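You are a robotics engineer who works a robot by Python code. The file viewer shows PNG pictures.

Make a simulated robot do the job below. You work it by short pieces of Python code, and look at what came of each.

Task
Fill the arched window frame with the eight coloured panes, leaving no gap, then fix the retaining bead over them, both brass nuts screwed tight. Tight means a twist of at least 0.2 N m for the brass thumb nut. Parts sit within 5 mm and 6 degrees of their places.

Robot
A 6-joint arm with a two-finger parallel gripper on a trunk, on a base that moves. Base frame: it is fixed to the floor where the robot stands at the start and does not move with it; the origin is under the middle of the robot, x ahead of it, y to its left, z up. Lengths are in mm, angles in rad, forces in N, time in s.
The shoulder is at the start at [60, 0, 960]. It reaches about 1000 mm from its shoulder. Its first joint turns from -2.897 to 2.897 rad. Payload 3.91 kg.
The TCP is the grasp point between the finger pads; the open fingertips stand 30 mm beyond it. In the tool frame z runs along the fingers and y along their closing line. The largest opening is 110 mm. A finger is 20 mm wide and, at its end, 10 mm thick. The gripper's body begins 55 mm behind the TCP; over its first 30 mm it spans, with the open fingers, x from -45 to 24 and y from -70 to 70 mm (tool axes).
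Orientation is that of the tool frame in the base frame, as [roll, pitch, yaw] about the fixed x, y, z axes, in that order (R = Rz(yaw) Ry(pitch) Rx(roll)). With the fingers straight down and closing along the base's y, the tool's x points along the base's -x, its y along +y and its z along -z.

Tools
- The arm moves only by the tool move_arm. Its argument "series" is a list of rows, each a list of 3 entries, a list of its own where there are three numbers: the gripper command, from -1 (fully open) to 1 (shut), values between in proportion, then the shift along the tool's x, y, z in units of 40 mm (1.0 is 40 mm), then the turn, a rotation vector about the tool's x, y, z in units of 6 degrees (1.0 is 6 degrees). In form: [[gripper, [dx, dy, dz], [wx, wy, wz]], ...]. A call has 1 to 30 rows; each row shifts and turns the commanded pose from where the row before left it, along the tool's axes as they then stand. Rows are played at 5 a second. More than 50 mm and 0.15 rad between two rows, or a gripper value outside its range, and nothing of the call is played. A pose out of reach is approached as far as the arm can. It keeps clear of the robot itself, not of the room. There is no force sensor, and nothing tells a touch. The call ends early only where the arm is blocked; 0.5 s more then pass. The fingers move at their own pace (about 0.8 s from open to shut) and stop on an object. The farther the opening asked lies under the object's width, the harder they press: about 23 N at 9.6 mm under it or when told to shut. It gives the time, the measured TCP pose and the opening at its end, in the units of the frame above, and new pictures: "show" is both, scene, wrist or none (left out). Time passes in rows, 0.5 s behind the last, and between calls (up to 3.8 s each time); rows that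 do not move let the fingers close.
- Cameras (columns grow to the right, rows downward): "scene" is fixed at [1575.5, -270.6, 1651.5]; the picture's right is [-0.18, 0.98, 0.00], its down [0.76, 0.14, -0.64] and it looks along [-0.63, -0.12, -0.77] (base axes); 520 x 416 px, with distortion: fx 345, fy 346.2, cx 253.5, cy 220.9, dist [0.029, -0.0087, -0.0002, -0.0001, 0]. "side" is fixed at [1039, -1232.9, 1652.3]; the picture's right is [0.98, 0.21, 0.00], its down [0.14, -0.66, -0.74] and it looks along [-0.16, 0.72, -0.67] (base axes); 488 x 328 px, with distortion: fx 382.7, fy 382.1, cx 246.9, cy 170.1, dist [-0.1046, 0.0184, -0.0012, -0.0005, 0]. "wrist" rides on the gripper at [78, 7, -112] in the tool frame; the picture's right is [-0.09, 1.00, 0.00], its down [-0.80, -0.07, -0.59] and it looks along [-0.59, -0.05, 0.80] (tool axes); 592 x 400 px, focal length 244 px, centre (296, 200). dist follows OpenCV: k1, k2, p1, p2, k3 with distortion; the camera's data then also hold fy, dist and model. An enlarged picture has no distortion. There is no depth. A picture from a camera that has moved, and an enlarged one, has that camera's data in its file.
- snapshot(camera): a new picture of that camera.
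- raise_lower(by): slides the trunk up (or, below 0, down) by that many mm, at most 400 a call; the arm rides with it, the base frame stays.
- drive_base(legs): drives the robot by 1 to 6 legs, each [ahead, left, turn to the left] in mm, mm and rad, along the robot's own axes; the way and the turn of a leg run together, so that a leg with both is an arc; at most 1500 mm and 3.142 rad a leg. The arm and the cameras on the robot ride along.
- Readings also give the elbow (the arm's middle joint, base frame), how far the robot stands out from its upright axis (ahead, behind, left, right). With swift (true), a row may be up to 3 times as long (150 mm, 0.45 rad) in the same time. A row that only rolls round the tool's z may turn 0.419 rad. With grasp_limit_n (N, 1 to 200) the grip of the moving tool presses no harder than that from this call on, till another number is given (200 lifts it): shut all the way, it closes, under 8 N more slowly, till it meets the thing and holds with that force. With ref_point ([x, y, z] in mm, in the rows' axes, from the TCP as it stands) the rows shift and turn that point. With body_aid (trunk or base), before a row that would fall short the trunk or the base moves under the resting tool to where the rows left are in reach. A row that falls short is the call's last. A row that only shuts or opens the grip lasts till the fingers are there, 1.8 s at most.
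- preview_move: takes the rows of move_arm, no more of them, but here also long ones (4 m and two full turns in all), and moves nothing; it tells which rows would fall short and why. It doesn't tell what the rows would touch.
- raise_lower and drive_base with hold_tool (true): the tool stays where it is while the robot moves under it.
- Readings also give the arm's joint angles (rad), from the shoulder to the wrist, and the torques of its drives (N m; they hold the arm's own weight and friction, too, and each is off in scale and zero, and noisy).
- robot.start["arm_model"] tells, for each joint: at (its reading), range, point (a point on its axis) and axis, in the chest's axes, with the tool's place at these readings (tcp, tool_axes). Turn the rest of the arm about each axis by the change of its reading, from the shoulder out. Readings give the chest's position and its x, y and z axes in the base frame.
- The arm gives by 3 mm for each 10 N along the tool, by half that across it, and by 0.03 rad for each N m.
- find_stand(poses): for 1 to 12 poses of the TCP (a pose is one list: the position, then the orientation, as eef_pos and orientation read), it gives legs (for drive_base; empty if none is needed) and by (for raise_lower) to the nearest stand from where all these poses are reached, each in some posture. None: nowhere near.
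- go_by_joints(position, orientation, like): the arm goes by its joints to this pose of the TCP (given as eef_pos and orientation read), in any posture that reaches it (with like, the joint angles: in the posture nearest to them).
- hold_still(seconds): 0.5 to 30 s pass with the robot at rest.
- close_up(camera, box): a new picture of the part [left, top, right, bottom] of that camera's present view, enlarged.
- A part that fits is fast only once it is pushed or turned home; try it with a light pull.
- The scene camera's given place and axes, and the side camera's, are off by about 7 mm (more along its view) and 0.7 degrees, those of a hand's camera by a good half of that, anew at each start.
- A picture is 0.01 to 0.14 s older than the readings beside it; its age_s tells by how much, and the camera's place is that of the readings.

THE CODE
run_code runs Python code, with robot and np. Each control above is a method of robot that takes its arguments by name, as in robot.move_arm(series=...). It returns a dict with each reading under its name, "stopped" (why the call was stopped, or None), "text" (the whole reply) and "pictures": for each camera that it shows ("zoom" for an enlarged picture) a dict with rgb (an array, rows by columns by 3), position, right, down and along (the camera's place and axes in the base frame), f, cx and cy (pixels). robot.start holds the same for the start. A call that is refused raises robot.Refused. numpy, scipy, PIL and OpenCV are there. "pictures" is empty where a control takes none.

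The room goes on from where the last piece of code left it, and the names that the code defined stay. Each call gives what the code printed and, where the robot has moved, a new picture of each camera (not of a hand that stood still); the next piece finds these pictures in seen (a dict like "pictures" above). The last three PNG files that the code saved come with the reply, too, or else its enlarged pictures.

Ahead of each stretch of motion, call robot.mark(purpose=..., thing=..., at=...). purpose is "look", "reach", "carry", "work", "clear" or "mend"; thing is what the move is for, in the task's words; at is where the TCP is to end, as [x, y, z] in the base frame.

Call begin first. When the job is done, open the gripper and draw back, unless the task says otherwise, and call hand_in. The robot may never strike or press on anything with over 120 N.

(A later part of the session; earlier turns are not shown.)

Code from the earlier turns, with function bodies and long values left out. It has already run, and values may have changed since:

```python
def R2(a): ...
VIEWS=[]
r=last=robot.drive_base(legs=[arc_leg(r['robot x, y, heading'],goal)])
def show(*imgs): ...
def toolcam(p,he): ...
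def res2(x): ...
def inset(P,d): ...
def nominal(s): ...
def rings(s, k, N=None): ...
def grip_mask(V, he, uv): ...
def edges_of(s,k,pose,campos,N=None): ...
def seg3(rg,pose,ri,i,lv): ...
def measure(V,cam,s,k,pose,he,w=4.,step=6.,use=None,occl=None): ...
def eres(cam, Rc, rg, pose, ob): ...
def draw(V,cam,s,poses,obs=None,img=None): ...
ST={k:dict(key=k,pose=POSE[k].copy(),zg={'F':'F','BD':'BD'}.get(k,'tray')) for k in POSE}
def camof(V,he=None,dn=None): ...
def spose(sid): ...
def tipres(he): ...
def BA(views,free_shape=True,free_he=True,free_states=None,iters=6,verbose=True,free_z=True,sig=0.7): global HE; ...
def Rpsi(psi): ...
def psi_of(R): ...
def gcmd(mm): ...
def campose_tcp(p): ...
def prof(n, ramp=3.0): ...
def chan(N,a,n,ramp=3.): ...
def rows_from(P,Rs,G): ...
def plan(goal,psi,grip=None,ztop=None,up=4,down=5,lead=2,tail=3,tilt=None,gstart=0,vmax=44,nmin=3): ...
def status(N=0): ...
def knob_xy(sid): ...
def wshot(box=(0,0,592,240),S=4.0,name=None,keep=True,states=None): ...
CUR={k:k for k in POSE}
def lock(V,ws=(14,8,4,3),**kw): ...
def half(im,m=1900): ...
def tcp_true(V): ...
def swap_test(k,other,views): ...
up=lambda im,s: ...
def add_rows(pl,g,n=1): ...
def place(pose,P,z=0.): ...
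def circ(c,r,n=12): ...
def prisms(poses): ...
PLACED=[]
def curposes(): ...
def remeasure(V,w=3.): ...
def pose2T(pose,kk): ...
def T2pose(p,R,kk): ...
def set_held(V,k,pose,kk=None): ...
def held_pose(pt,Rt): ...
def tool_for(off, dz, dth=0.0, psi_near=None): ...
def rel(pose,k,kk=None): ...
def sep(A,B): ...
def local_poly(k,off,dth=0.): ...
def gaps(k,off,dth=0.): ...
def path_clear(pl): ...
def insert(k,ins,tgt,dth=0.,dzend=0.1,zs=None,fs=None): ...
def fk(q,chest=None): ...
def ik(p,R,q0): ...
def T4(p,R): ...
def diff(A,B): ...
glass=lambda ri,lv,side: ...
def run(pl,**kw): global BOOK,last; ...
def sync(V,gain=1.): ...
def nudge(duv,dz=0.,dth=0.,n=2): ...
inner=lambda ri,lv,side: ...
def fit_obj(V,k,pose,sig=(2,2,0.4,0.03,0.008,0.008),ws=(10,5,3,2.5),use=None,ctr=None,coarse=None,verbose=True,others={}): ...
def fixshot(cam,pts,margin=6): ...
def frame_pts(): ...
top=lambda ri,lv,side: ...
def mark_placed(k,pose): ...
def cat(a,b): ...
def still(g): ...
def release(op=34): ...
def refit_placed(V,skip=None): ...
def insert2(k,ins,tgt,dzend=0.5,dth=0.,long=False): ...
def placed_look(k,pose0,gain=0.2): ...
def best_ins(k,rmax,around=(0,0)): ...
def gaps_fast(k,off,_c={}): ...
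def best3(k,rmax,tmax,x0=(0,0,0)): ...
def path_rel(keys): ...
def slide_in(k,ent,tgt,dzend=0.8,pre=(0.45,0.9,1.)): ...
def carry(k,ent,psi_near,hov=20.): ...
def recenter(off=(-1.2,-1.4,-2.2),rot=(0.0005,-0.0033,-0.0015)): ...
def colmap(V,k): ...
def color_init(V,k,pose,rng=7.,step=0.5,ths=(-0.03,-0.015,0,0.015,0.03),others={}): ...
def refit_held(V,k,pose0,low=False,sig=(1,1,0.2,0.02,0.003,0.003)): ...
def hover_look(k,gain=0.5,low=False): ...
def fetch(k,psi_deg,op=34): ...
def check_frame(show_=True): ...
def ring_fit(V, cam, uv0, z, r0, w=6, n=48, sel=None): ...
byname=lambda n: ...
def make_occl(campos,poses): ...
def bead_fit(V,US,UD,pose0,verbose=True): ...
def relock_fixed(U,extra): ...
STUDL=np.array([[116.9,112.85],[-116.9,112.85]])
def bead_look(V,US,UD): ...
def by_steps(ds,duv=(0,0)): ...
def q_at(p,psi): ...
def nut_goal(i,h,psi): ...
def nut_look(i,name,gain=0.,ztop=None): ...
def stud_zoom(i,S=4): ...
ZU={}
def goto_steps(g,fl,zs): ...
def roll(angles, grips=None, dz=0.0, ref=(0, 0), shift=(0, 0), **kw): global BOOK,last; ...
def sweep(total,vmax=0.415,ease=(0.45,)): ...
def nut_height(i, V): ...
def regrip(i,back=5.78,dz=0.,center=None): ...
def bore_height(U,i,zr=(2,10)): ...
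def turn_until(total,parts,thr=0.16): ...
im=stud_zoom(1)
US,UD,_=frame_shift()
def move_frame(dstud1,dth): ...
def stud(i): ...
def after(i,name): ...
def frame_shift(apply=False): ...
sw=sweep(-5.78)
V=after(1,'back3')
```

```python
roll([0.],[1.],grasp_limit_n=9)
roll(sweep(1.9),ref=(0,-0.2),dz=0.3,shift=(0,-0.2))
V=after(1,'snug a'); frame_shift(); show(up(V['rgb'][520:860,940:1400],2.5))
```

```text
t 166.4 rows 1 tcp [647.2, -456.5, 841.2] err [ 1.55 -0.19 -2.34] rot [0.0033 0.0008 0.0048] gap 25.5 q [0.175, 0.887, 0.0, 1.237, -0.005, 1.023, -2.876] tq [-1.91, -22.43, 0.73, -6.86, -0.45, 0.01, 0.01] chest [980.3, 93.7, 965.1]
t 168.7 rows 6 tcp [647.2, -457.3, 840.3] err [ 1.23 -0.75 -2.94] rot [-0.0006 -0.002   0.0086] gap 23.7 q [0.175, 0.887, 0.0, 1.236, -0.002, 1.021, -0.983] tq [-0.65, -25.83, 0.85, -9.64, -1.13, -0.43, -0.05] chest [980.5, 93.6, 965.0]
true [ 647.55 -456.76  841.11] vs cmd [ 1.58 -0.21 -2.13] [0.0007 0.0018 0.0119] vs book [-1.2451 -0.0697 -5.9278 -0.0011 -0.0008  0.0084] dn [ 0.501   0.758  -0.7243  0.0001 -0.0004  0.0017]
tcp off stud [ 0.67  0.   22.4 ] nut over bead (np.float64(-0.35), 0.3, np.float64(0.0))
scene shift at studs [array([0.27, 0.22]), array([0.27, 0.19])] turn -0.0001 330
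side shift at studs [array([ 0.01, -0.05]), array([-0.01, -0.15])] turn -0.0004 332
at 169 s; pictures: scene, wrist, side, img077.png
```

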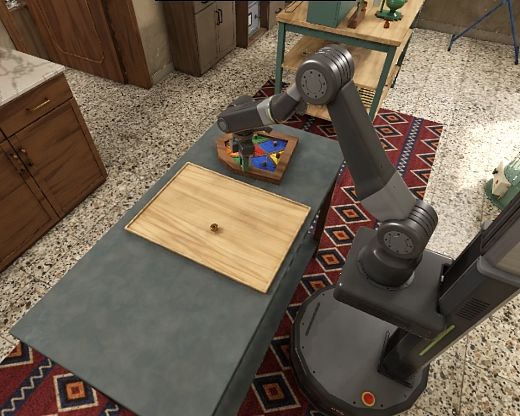

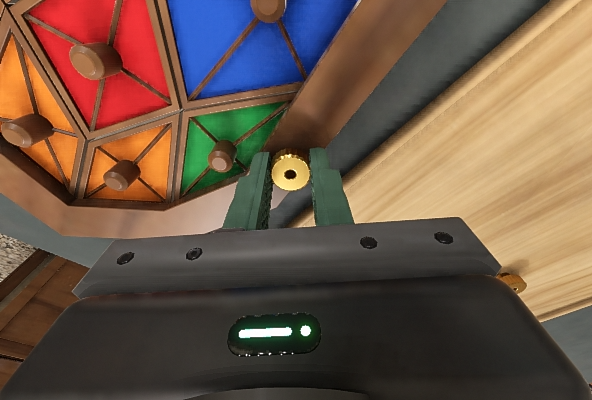

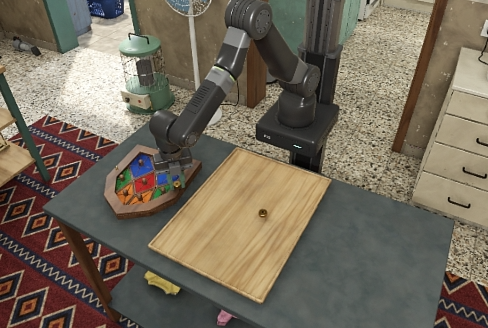

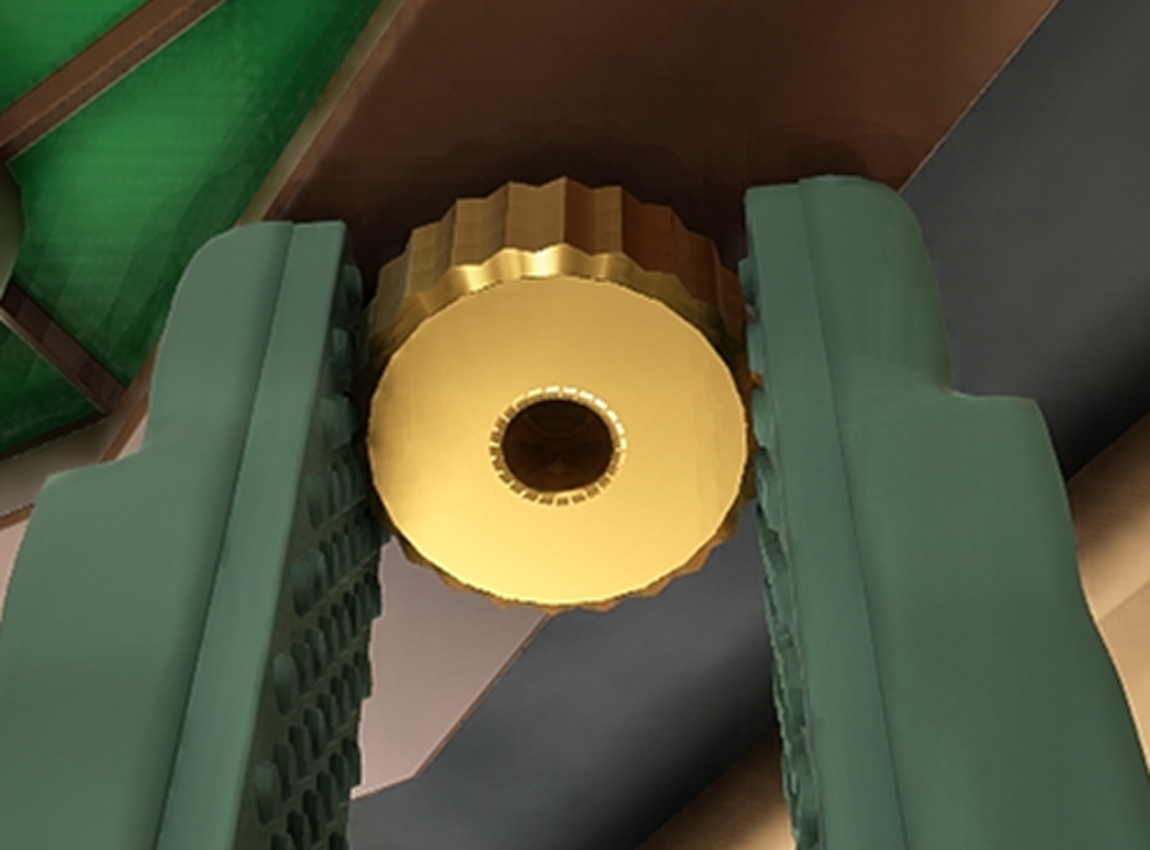

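```python
roll(sweep(1.9),ref=(0,-0.2),dz=1.2)
V=after(1,'snug b'); frame_shift(); show(up(V['rgb'][520:860,940:1400],2.5))
```

```text
t 170.3 rows 6 tcp [646.0, -457.4, 840.3] err [ 0.17 -0.56 -1.74] rot [0.004  0.0022 0.0036] gap 23.7 q [0.175, 0.888, 0.0, 1.236, -0.005, 1.021, 0.922] tq [-2.14, -23.17, 0.79, -8.11, -0.38, -0.27, 0.0] chest [980.3, 93.9, 965.1]
true [ 646.34 -457.61  840.78] vs cmd [ 0.51 -0.77 -1.26] [0.0037 0.0035 0.0066] vs book [-2.3117 -0.623  -5.0558  0.0018  0.0009  0.0031] dn [-0.3976 -0.0972 -0.8019  0.0003  0.0003  0.0003]
tcp off stud [-0.53 -0.84 22.07] nut over bead (np.float64(0.8), 0.23, np.float64(0.3))
scene shift at studs [array([0.24, 0.26]), array([0.23, 0.17])] turn -0.0004 332
side shift at studs [array([ 0.03, -0.02]), array([ 0.01, -0.13])] turn -0.0005 351
at 170 s; pictures: scene, wrist, side, img078.png
```

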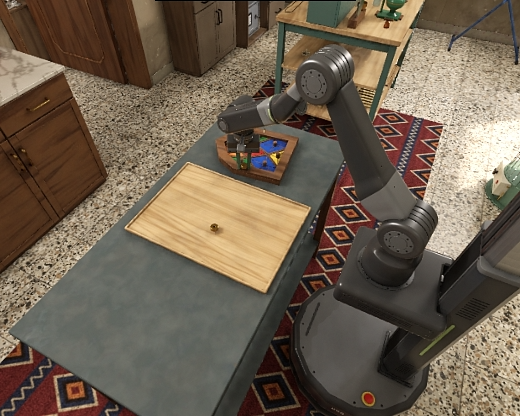

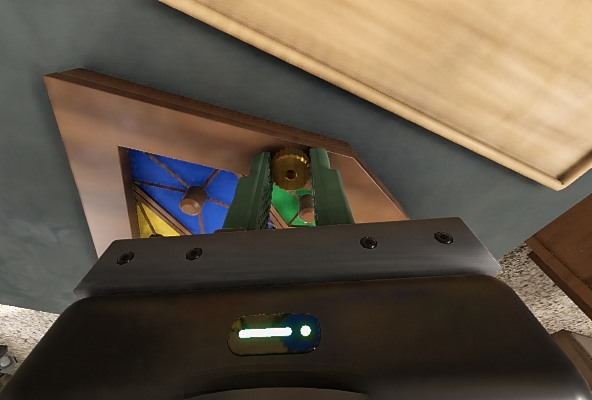

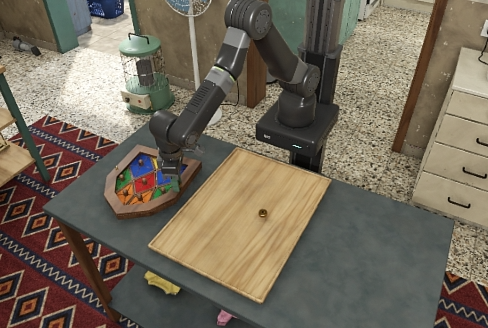

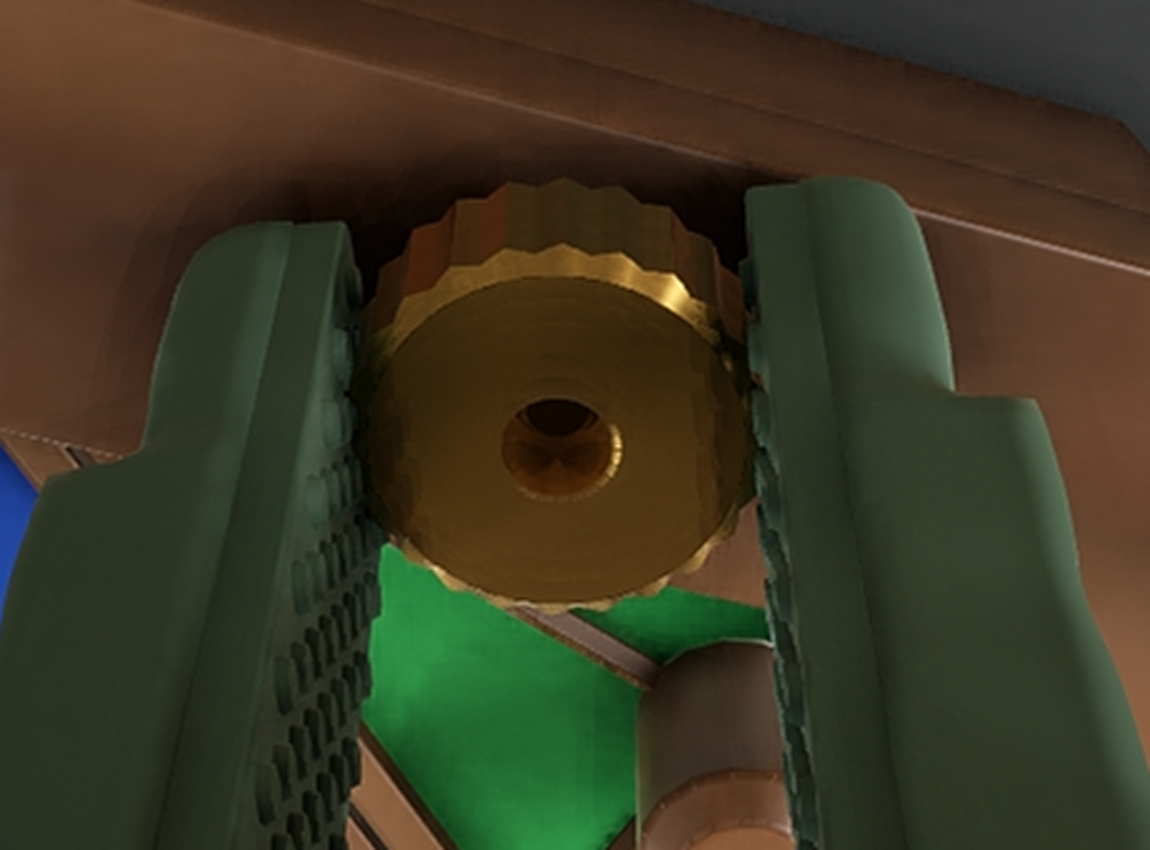

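```python
roll(sweep(1.95),ref=(0,-0.2),dz=0.5,shift=(-0.2,0.15))
V=after(1,'snug c'); frame_shift(); show(up(V['rgb'][520:860,940:1400],2.5),stud_zoom(1))
```

```text
t 171.8 rows 6 tcp [646.5, -457.2, 840.0] err [ 1.1  -0.74 -1.54] rot [0.0072 0.0009 0.0036] gap 23.7 q [0.175, 0.89, 0.0, 1.232, -0.003, 1.028, 2.873] tq [-1.2, -23.6, 0.94, -9.09, -0.91, -0.97, -0.03] chest [980.7, 94.0, 965.0]
true [ 646.48 -456.41  840.46] vs cmd [ 1.08  0.05 -1.09] [ 0.0067 -0.0008  0.0063] vs book [-1.7376  0.1939 -4.885   0.0049 -0.0034  0.0028] dn [-0.2979  0.7141  0.2018 -0.0002  0.0013  0.0029]
tcp off stud [-0.39  0.36 21.74] nut over bead (np.float64(0.15), 0.29, np.float64(-0.15))
scene shift at studs [array([0.29, 0.21]), array([ 0.22, -0.17])] turn -0.0017 337
side shift at studs [array([ 0.05, -0.07]), array([-0.03, -0.53])] turn -0.002 326
at 172 s; pictures: scene, wrist, side, img079.png, img080.png
```

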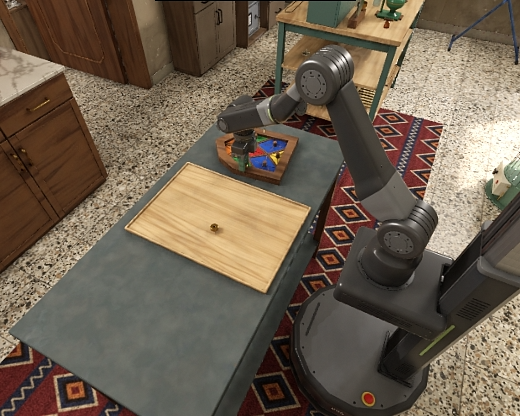

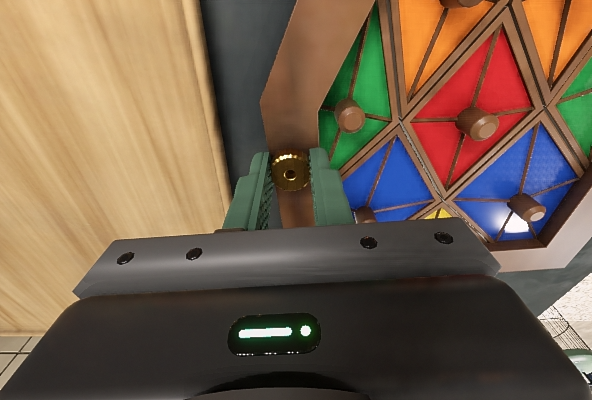

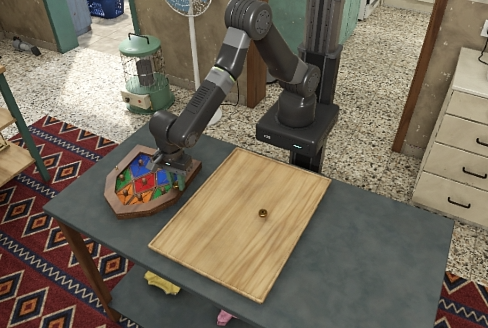

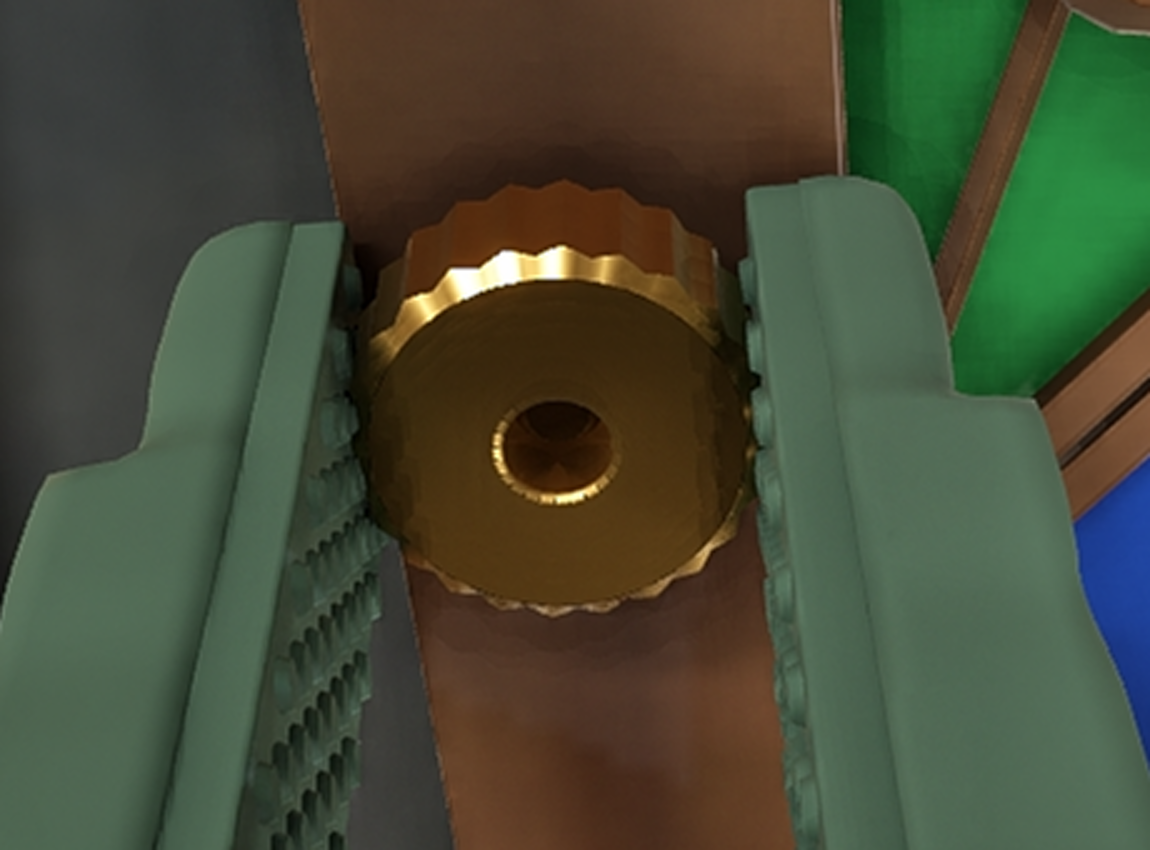

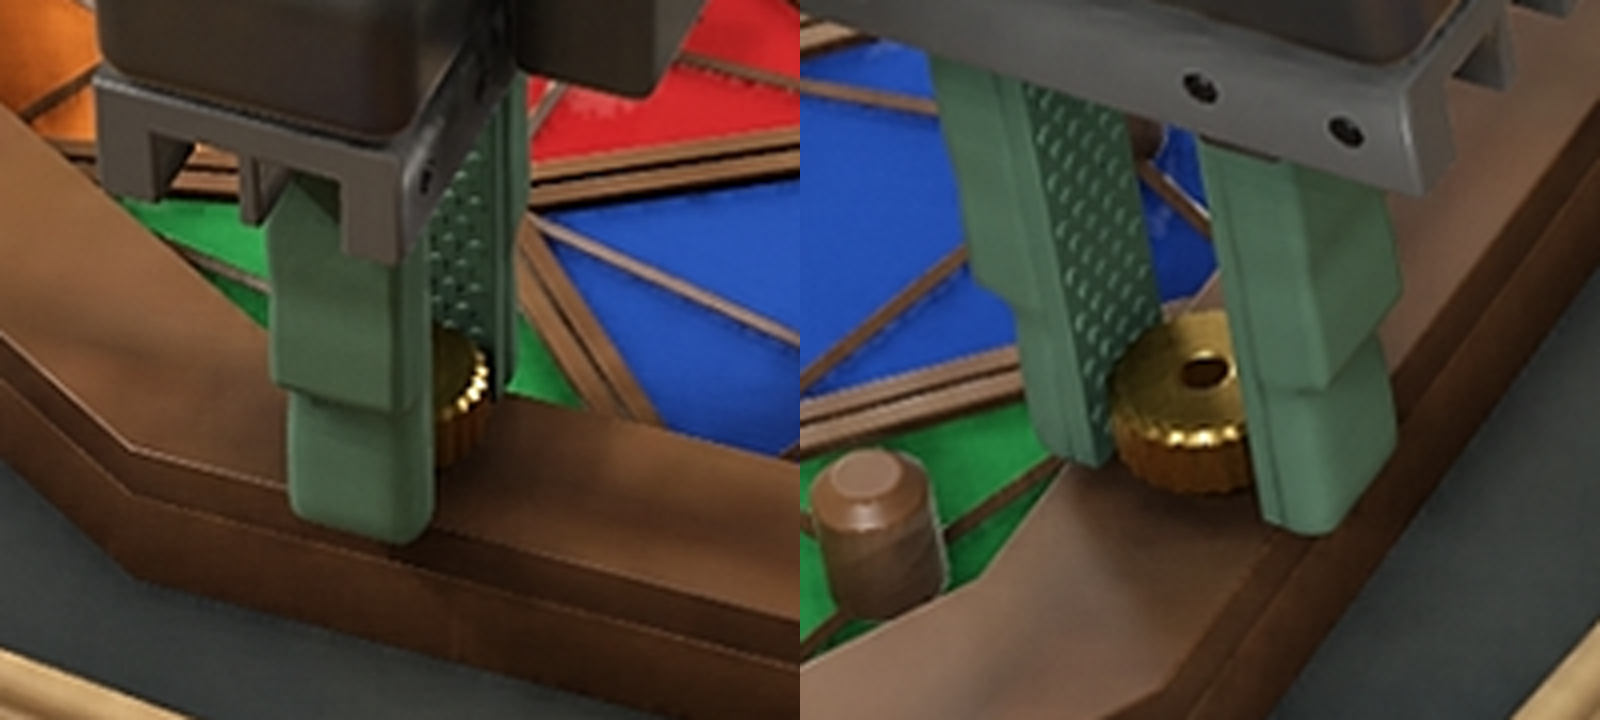

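```python
frame_shift(apply=True)
sw=sweep(-5.76); roll([0.]+sw+[0.],[gcmd(34)]*(len(sw)+1)+[1.],dz=0.0,ref=(0,-0.2),shift=(0,0))
V0_=after(1,'regrip4')
roll(sweep(1.5),ref=(0,-0.2),dz=0.5)
V=after(1,'snug d'); frame_shift(); show(np.hstack([up(x['rgb'][560:800,1040:1290],3) for x in (V0_,V)]))
```

```text
scene shift at studs [array([0.29, 0.21]), array([ 0.22, -0.18])] turn -0.0017 336
side shift at studs [array([ 0.05, -0.07]), array([-0.03, -0.52])] turn -0.002 325
t 176.7 rows 17 tcp [646.5, -458.5, 841.0] err [ 1.06 -2.14 -0.54] rot [ 0.     -0.0045  0.0058] gap 25.2 q [0.176, 0.89, 0.0, 1.232, 0.002, 1.026, -2.896] tq [-1.99, -22.78, 0.78, -7.04, -0.32, 0.11, 0.0] chest [980.3, 93.8, 965.0]
true [ 646.31 -457.17  840.2 ] vs cmd [ 0.87 -0.81 -1.34] [ 0.0006 -0.0015  0.0076] vs book [-1.9503 -0.665  -5.1362 -0.0013 -0.0041  0.004 ] dn [-0.6929  1.3996 -0.4485 -0.0018  0.0036 -0.0003]
tcp off stud [-0.66 -0.06 21.49] nut over bead (np.float64(-0.65), 0.28, np.float64(0.0))
t 178.3 rows 5 tcp [646.2, -457.7, 840.5] err [ 0.48 -1.37 -0.54] rot [ 0.0037  0.0024 -0.0004] gap 23.6 q [0.175, 0.89, 0.0, 1.236, -0.003, 1.021, -1.384] tq [-0.36, -22.12, 0.84, -8.26, -0.81, -0.43, -0.06] chest [980.7, 93.9, 965.0]
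true [ 647.67 -456.88  840.35] vs cmd [ 1.96 -0.55 -0.69] [0.0019 0.0026 0.004 ] vs book [-0.8552 -0.4089 -4.4877 -0.      0.0001  0.0005] dn [ 0.7254  0.1538 -0.5181 -0.001   0.001   0.0017]
tcp off stud [ 0.71  0.23 21.64] nut over bead (np.float64(-0.9), 0.3, np.float64(0.15))
scene shift at studs [array([0.16, 0.14]), array([0.15, 0.13])] turn -0.0 333
side shift at studs [array([-0.07, -0.1 ]), array([-0.08, -0.18])] turn -0.0003 339
at 178 s; pictures: scene, wrist, side, img081.png
```

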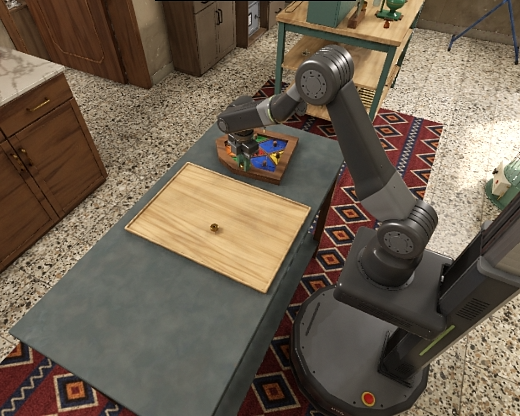

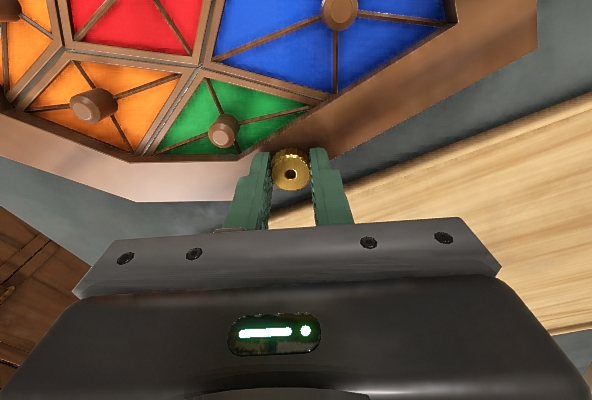

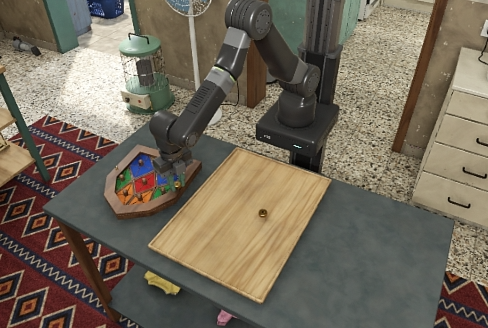

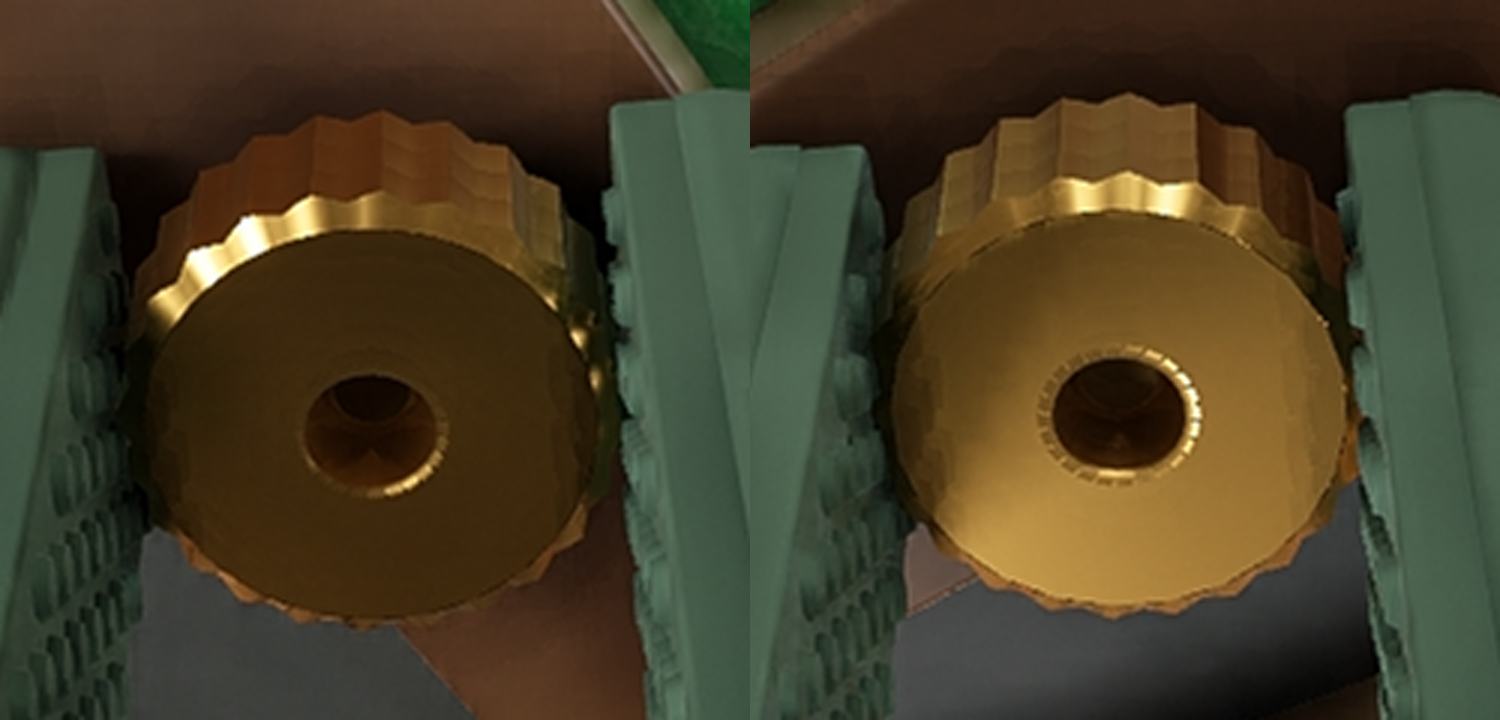

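```python
V0_=V
roll(sweep(1.2),ref=(0,-0.2),dz=0.3)
V=after(1,'snug e'); frame_shift(); show(np.hstack([up(x['rgb'][560:800,1040:1290],3) for x in (V0_,V)]))
```

```text
t 179.5 rows 4 tcp [647.0, -458.2, 840.1] err [ 1.21 -1.65 -0.64] rot [0.0023 0.0008 0.0056] gap 23.6 q [0.175, 0.89, 0.0, 1.234, -0.002, 1.023, -0.19] tq [-0.65, -21.91, 0.83, -6.8, -0.4, 0.36, 0.03] chest [980.3, 93.4, 965.0]
true [ 647.11 -458.23  840.08] vs cmd [ 1.33 -1.68 -0.66] [0.0035 0.0027 0.0053] vs book [-1.4877 -1.5397 -4.4609  0.0016  0.0001  0.0018] dn [ 0.2591  0.0111 -0.9216  0.0012  0.0025 -0.0009]
tcp off stud [ 0.15 -1.11 21.37] nut over bead (np.float64(0.3), 0.3, np.float64(0.15))
scene shift at studs [array([0.15, 0.12]), array([0.16, 0.16])] turn 0.0002 332
side shift at studs [array([-0.09, -0.16]), array([-0.1 , -0.21])] turn -0.0002 322
at 180 s; pictures: scene, wrist, side, img082.png
```

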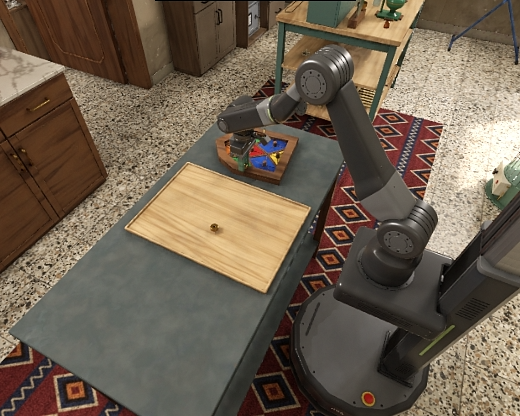

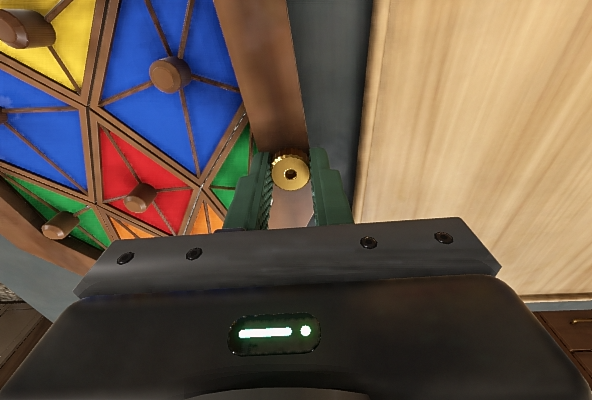

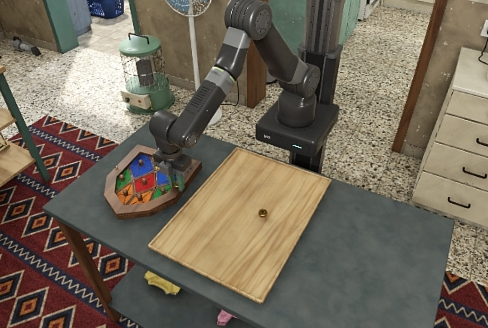

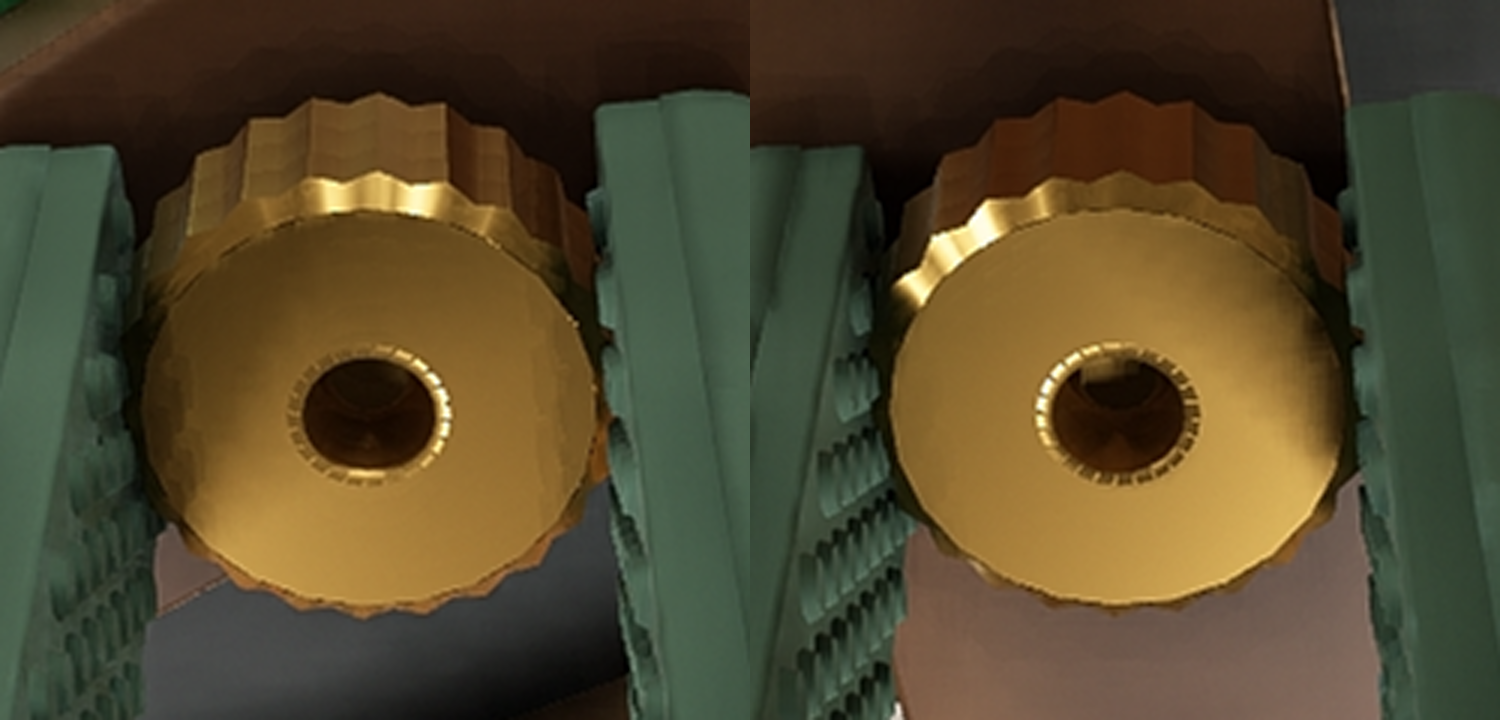

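```python
robot.mark(purpose='work',thing='brass thumb nut',at=[647,-457,840])
hit=turn_until(3.0,2,thr=0.13); print(hit,last['joint angles'],last['joint torques'])
V=after(1,'n0_t6'); frame_shift()
show(up(V['rgb'][560:800,1040:1290],3))
```

```text
t 181.1 rows 5 tcp [647.5, -458.7, 840.3] err [ 1.95 -2.01 -0.2 ] rot [ 0.0038 -0.0041  0.0016] gap 25.2 q [0.176, 0.892, 0.0, 1.232, 0.003, 1.025, 1.311] tq [-0.22, -22.23, 0.83, -8.68, -0.83, -0.29, -0.03] chest [980.7, 94.0, 965.0]
t 183.2 rows 5 tcp [647.3, -458.7, 839.5] err [ 1.9  -2.23 -0.76] rot [ 0.0007 -0.002   0.0036] gap 24.0 q [0.176, 0.892, 0.0, 1.232, 0.002, 1.023, 2.808] tq [1.33, -22.49, 0.8, -6.81, -0.89, 0.11, -0.05] chest [980.6, 93.6, 965.0]
False [0.176, 0.892, 0.0, 1.232, 0.002, 1.023, 2.808] [1.33, -22.49, 0.8, -6.81, -0.89, 0.11, -0.05]
true [ 646.4  -457.82  839.5 ] vs cmd [ 1.   -1.35 -0.77] [ 0.0037 -0.0031  0.0073] vs book [-1.8105 -1.2132 -4.5665  0.0018 -0.0056  0.0038] dn [ 0.6376  1.1014  0.4368  0.0001 -0.0001 -0.0002]
tcp off stud [-0.57 -0.71 20.79] nut over bead (np.float64(-0.2), 0.28, np.float64(-0.15))
scene shift at studs [array([0.28, 0.12]), array([ 0.22, -0.22])] turn -0.0015 337
side shift at studs [array([ 0.05, -0.16]), array([-0.02, -0.62])] turn -0.002 335
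at 183 s; pictures: scene, wrist, side, img083.png
```

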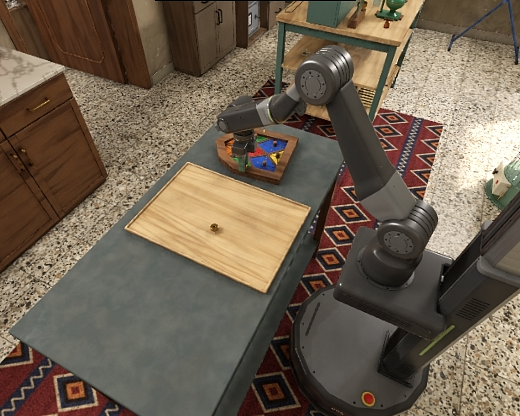

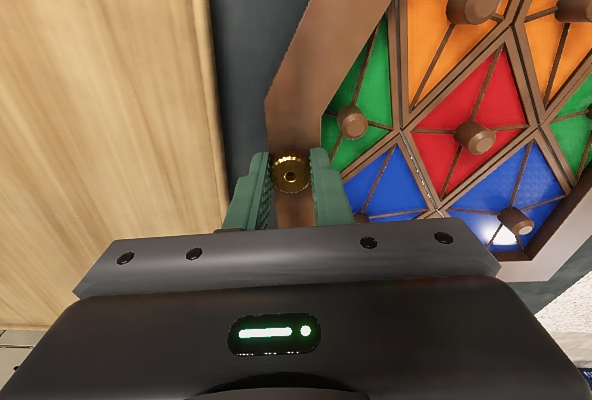

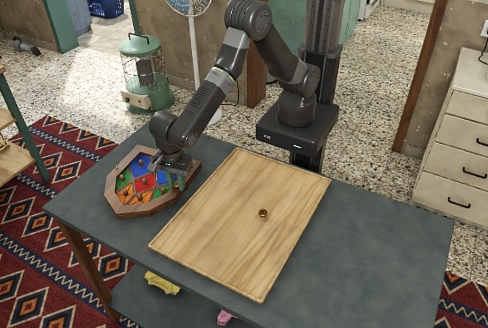

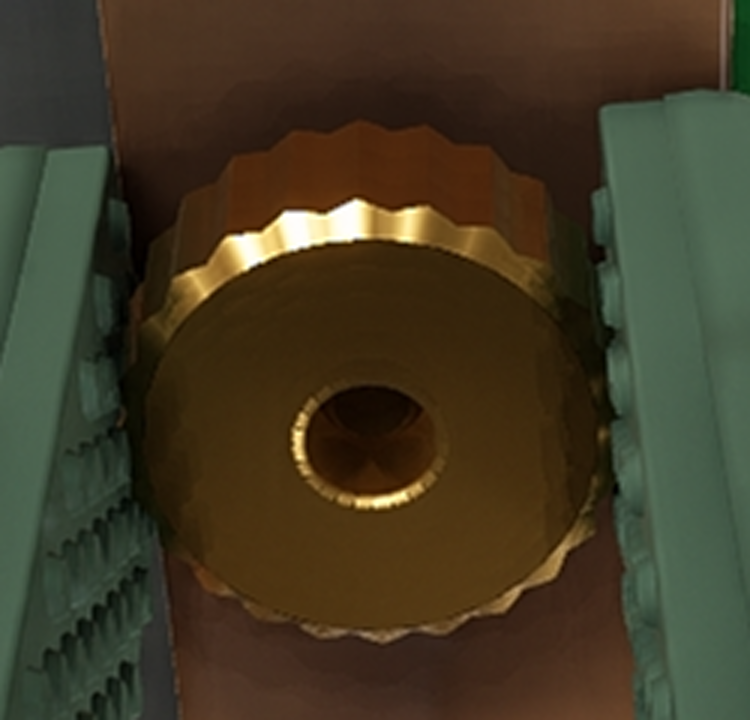

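```python
names=[(k,v['name']) for k,v in enumerate(VIEWS)][-10:]; print(names)
vs=[VIEWS[k] for k,_ in names[-6:]]
ims=[up(v['rgb'][560:800,1040:1290],2) for v in vs]
show(np.vstack([np.hstack(ims[:3]),np.hstack(ims[3:])]))
for v in vs:
    print(v['name'],(tcp_true(v)[0]-stud(1)).round(2),bore_height(v,1,(1,10)),v['gap'], v['read'] if 'read' in v and not isinstance(v['read'],dict) else v['read']['joint angles'][6])
show(stud_zoom(1))
```

```text
[(48, 'stroke2'), (49, 'stroke3'), (50, 'back3'), (51, 'snug a'), (52, 'snug b'), (53, 'snug c'), (54, 'regrip4'), (55, 'snug d'), (56, 'snug e'), (57, 'n0_t6')]
snug b [-0.63 -0.49 22.07] (np.float64(0.75), 0.23, np.float64(0.0)) 23.7 (170.3, array([ 645.83235667, -456.84050089,  842.04186464]), np.float64(-2.954212443505683), array([ 0.16764333, -0.55949911, -1.74186464]), array([0.00401554, 0.00217285, 0.00361453]), [0.175, 0.888, 0.0, 1.236, -0.005, 1.021, 0.922], [-2.14, -23.17, 0.79, -8.11, -0.38, -0.27, 0.0])
snug c [-0.49  0.71 21.74] (np.float64(0.55), 0.29, np.float64(0.0)) 23.7 (171.8, array([ 645.39876793, -456.45587191,  841.5417718 ]), np.float64(-4.904212895449174), array([ 1.10123207, -0.74412809, -1.5417718 ]), array([0.00724481, 0.00094564, 0.00362567]), [0.175, 0.89, 0.0, 1.232, -0.003, 1.028, 2.873], [-1.2, -23.6, 0.94, -9.09, -0.91, -0.97, -0.03])
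regrip4 [-0.66 -0.06 21.49] (np.float64(-0.65), 0.28, np.float64(0.0)) 25.2 (176.7, array([ 645.44408208, -456.362877  ,  841.54167038]), np.float64(0.8557874788818198), array([ 1.05591792, -2.137123  , -0.54167038]), array([ 0.00003005, -0.00449263,  0.00580364]), [0.176, 0.89, 0.0, 1.232, 0.002, 1.026, -2.896], [-1.99, -22.78, 0.78, -7.04, -0.32, 0.11, 0.0])
snug d [ 0.71  0.23 21.64] (np.float64(-0.9), 0.3, np.float64(0.15)) 23.6 (178.3, array([ 645.71521333, -456.33408733,  841.04151848]), np.float64(-0.6442127607882053), array([ 0.48478667, -1.36591267, -0.54151848]), array([ 0.00373887,  0.00237298, -0.00038308]), [0.175, 0.89, 0.0, 1.236, -0.003, 1.021, -1.384], [-0.36, -22.12, 0.84, -8.26, -0.81, -0.43, -0.06])
snug e [ 0.15 -1.11 21.37] (np.float64(0.3), 0.3, np.float64(0.15)) 23.6 (179.5, array([ 645.78767035, -456.54800633,  840.74166898]), np.float64(-1.844212589994196), array([ 1.21232965, -1.65199367, -0.64166898]), array([0.00225294, 0.00080113, 0.00561993]), [0.175, 0.89, 0.0, 1.234, -0.002, 1.023, -0.19], [-0.65, -21.91, 0.83, -6.8, -0.4, 0.36, 0.03])
n0_t6 [-0.57 -0.71 20.79] (np.float64(-0.2), 0.28, np.float64(-0.15)) 24.0 (183.2, array([ 645.39683481, -456.46771335,  840.26431809]), np.float64(-4.84421255497384), array([ 1.90316519, -2.23228665, -0.76431809]), array([ 0.00065664, -0.00204633,  0.00362073]), [0.176, 0.892, 0.0, 1.232, 0.002, 1.023, 2.808], [1.33, -22.49, 0.8, -6.81, -0.89, 0.11, -0.05])
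at 183 s; pictures: img084.png, img085.png
```

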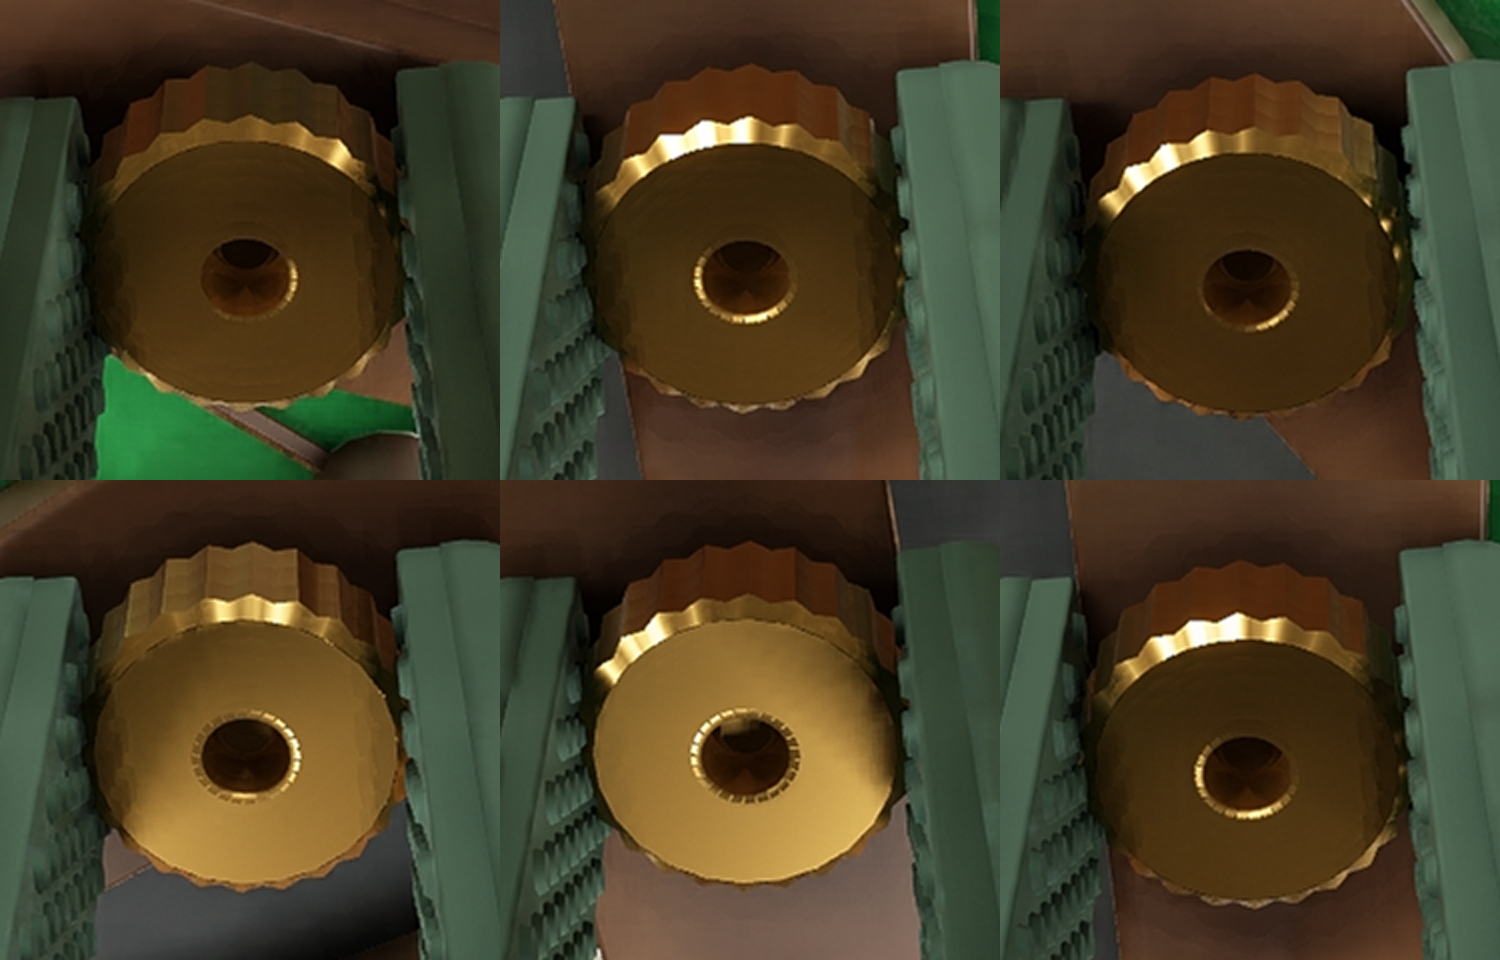

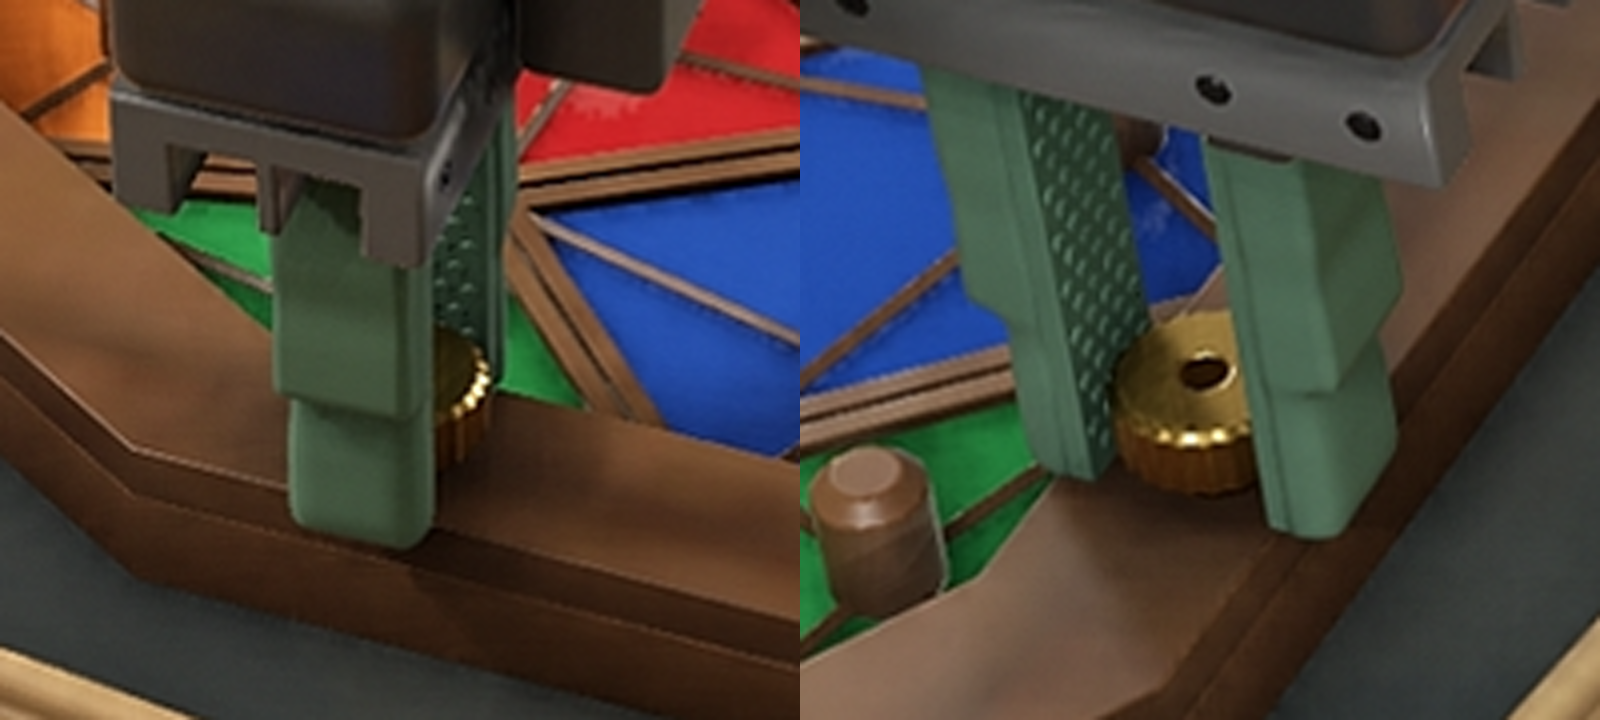

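```python
print([(v['name'],v['gap']) for v in VIEWS[-18:]])
roll([0.,0.,0.05,0.05],ref=(0,-0.2),grasp_limit_n=200)
print(last['joint angles'],last['joint torques'],last["joints allow a turn about the tool's z of"])
V=after(1,'n0_t7'); frame_shift()
show(np.hstack([up(v['rgb'][560:800,1040:1290],3) for v in VIEWS[-2:]]))
```

```text
[('hover nut0', 25.1), ('set nut0', 25.1), ('set nut0 b', 25.1), ('set nut0 c', 25.1), ('set nut0 d', 25.1), ('turn a', 25.1), ('turn b', 25.1), ('regrip1', 24.6), ('stroke2', 23.7), ('stroke3', 23.3), ('back3', 34.3), ('snug a', 23.7), ('snug b', 23.7), ('snug c', 23.7), ('regrip4', 25.2), ('snug d', 23.6), ('snug e', 23.6), ('n0_t6', 24.0)]
t 184.3 rows 4 tcp [647.3, -458.5, 839.5] err [ 1.9  -2.05 -0.76] rot [-0.0025  0.003   0.0126] gap 23.6 q [0.175, 0.888, 0.0, 1.239, -0.002, 1.012, 2.902] tq [0.1, -20.76, 0.84, -5.15, -0.56, 0.63, 0.1] chest [980.5, 93.5, 965.1]
[0.175, 0.888, 0.0, 1.239, -0.002, 1.012, 2.902] [0.1, -20.76, 0.84, -5.15, -0.56, 0.63, 0.1] [0.0, -5.934]
true [ 646.53 -457.48  839.23] vs cmd [ 1.13 -1.03 -1.03] [-0.0023  0.0033  0.0184] vs book [-1.6862 -0.8893 -4.8321 -0.0042  0.0008  0.0149] dn [ 0.3059  0.3742 -0.441   0.0001 -0.0002  0.0034]
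tcp off stud [-0.44 -0.36 20.52] nut over bead (np.float64(-0.45), 0.28, np.float64(-0.15))
scene shift at studs [array([0.28, 0.11]), array([ 0.22, -0.22])] turn -0.0015 331
side shift at studs [array([ 0.06, -0.13]), array([-0.02, -0.57])] turn -0.0019 322
at 184 s; pictures: scene, wrist, side, img086.png
```

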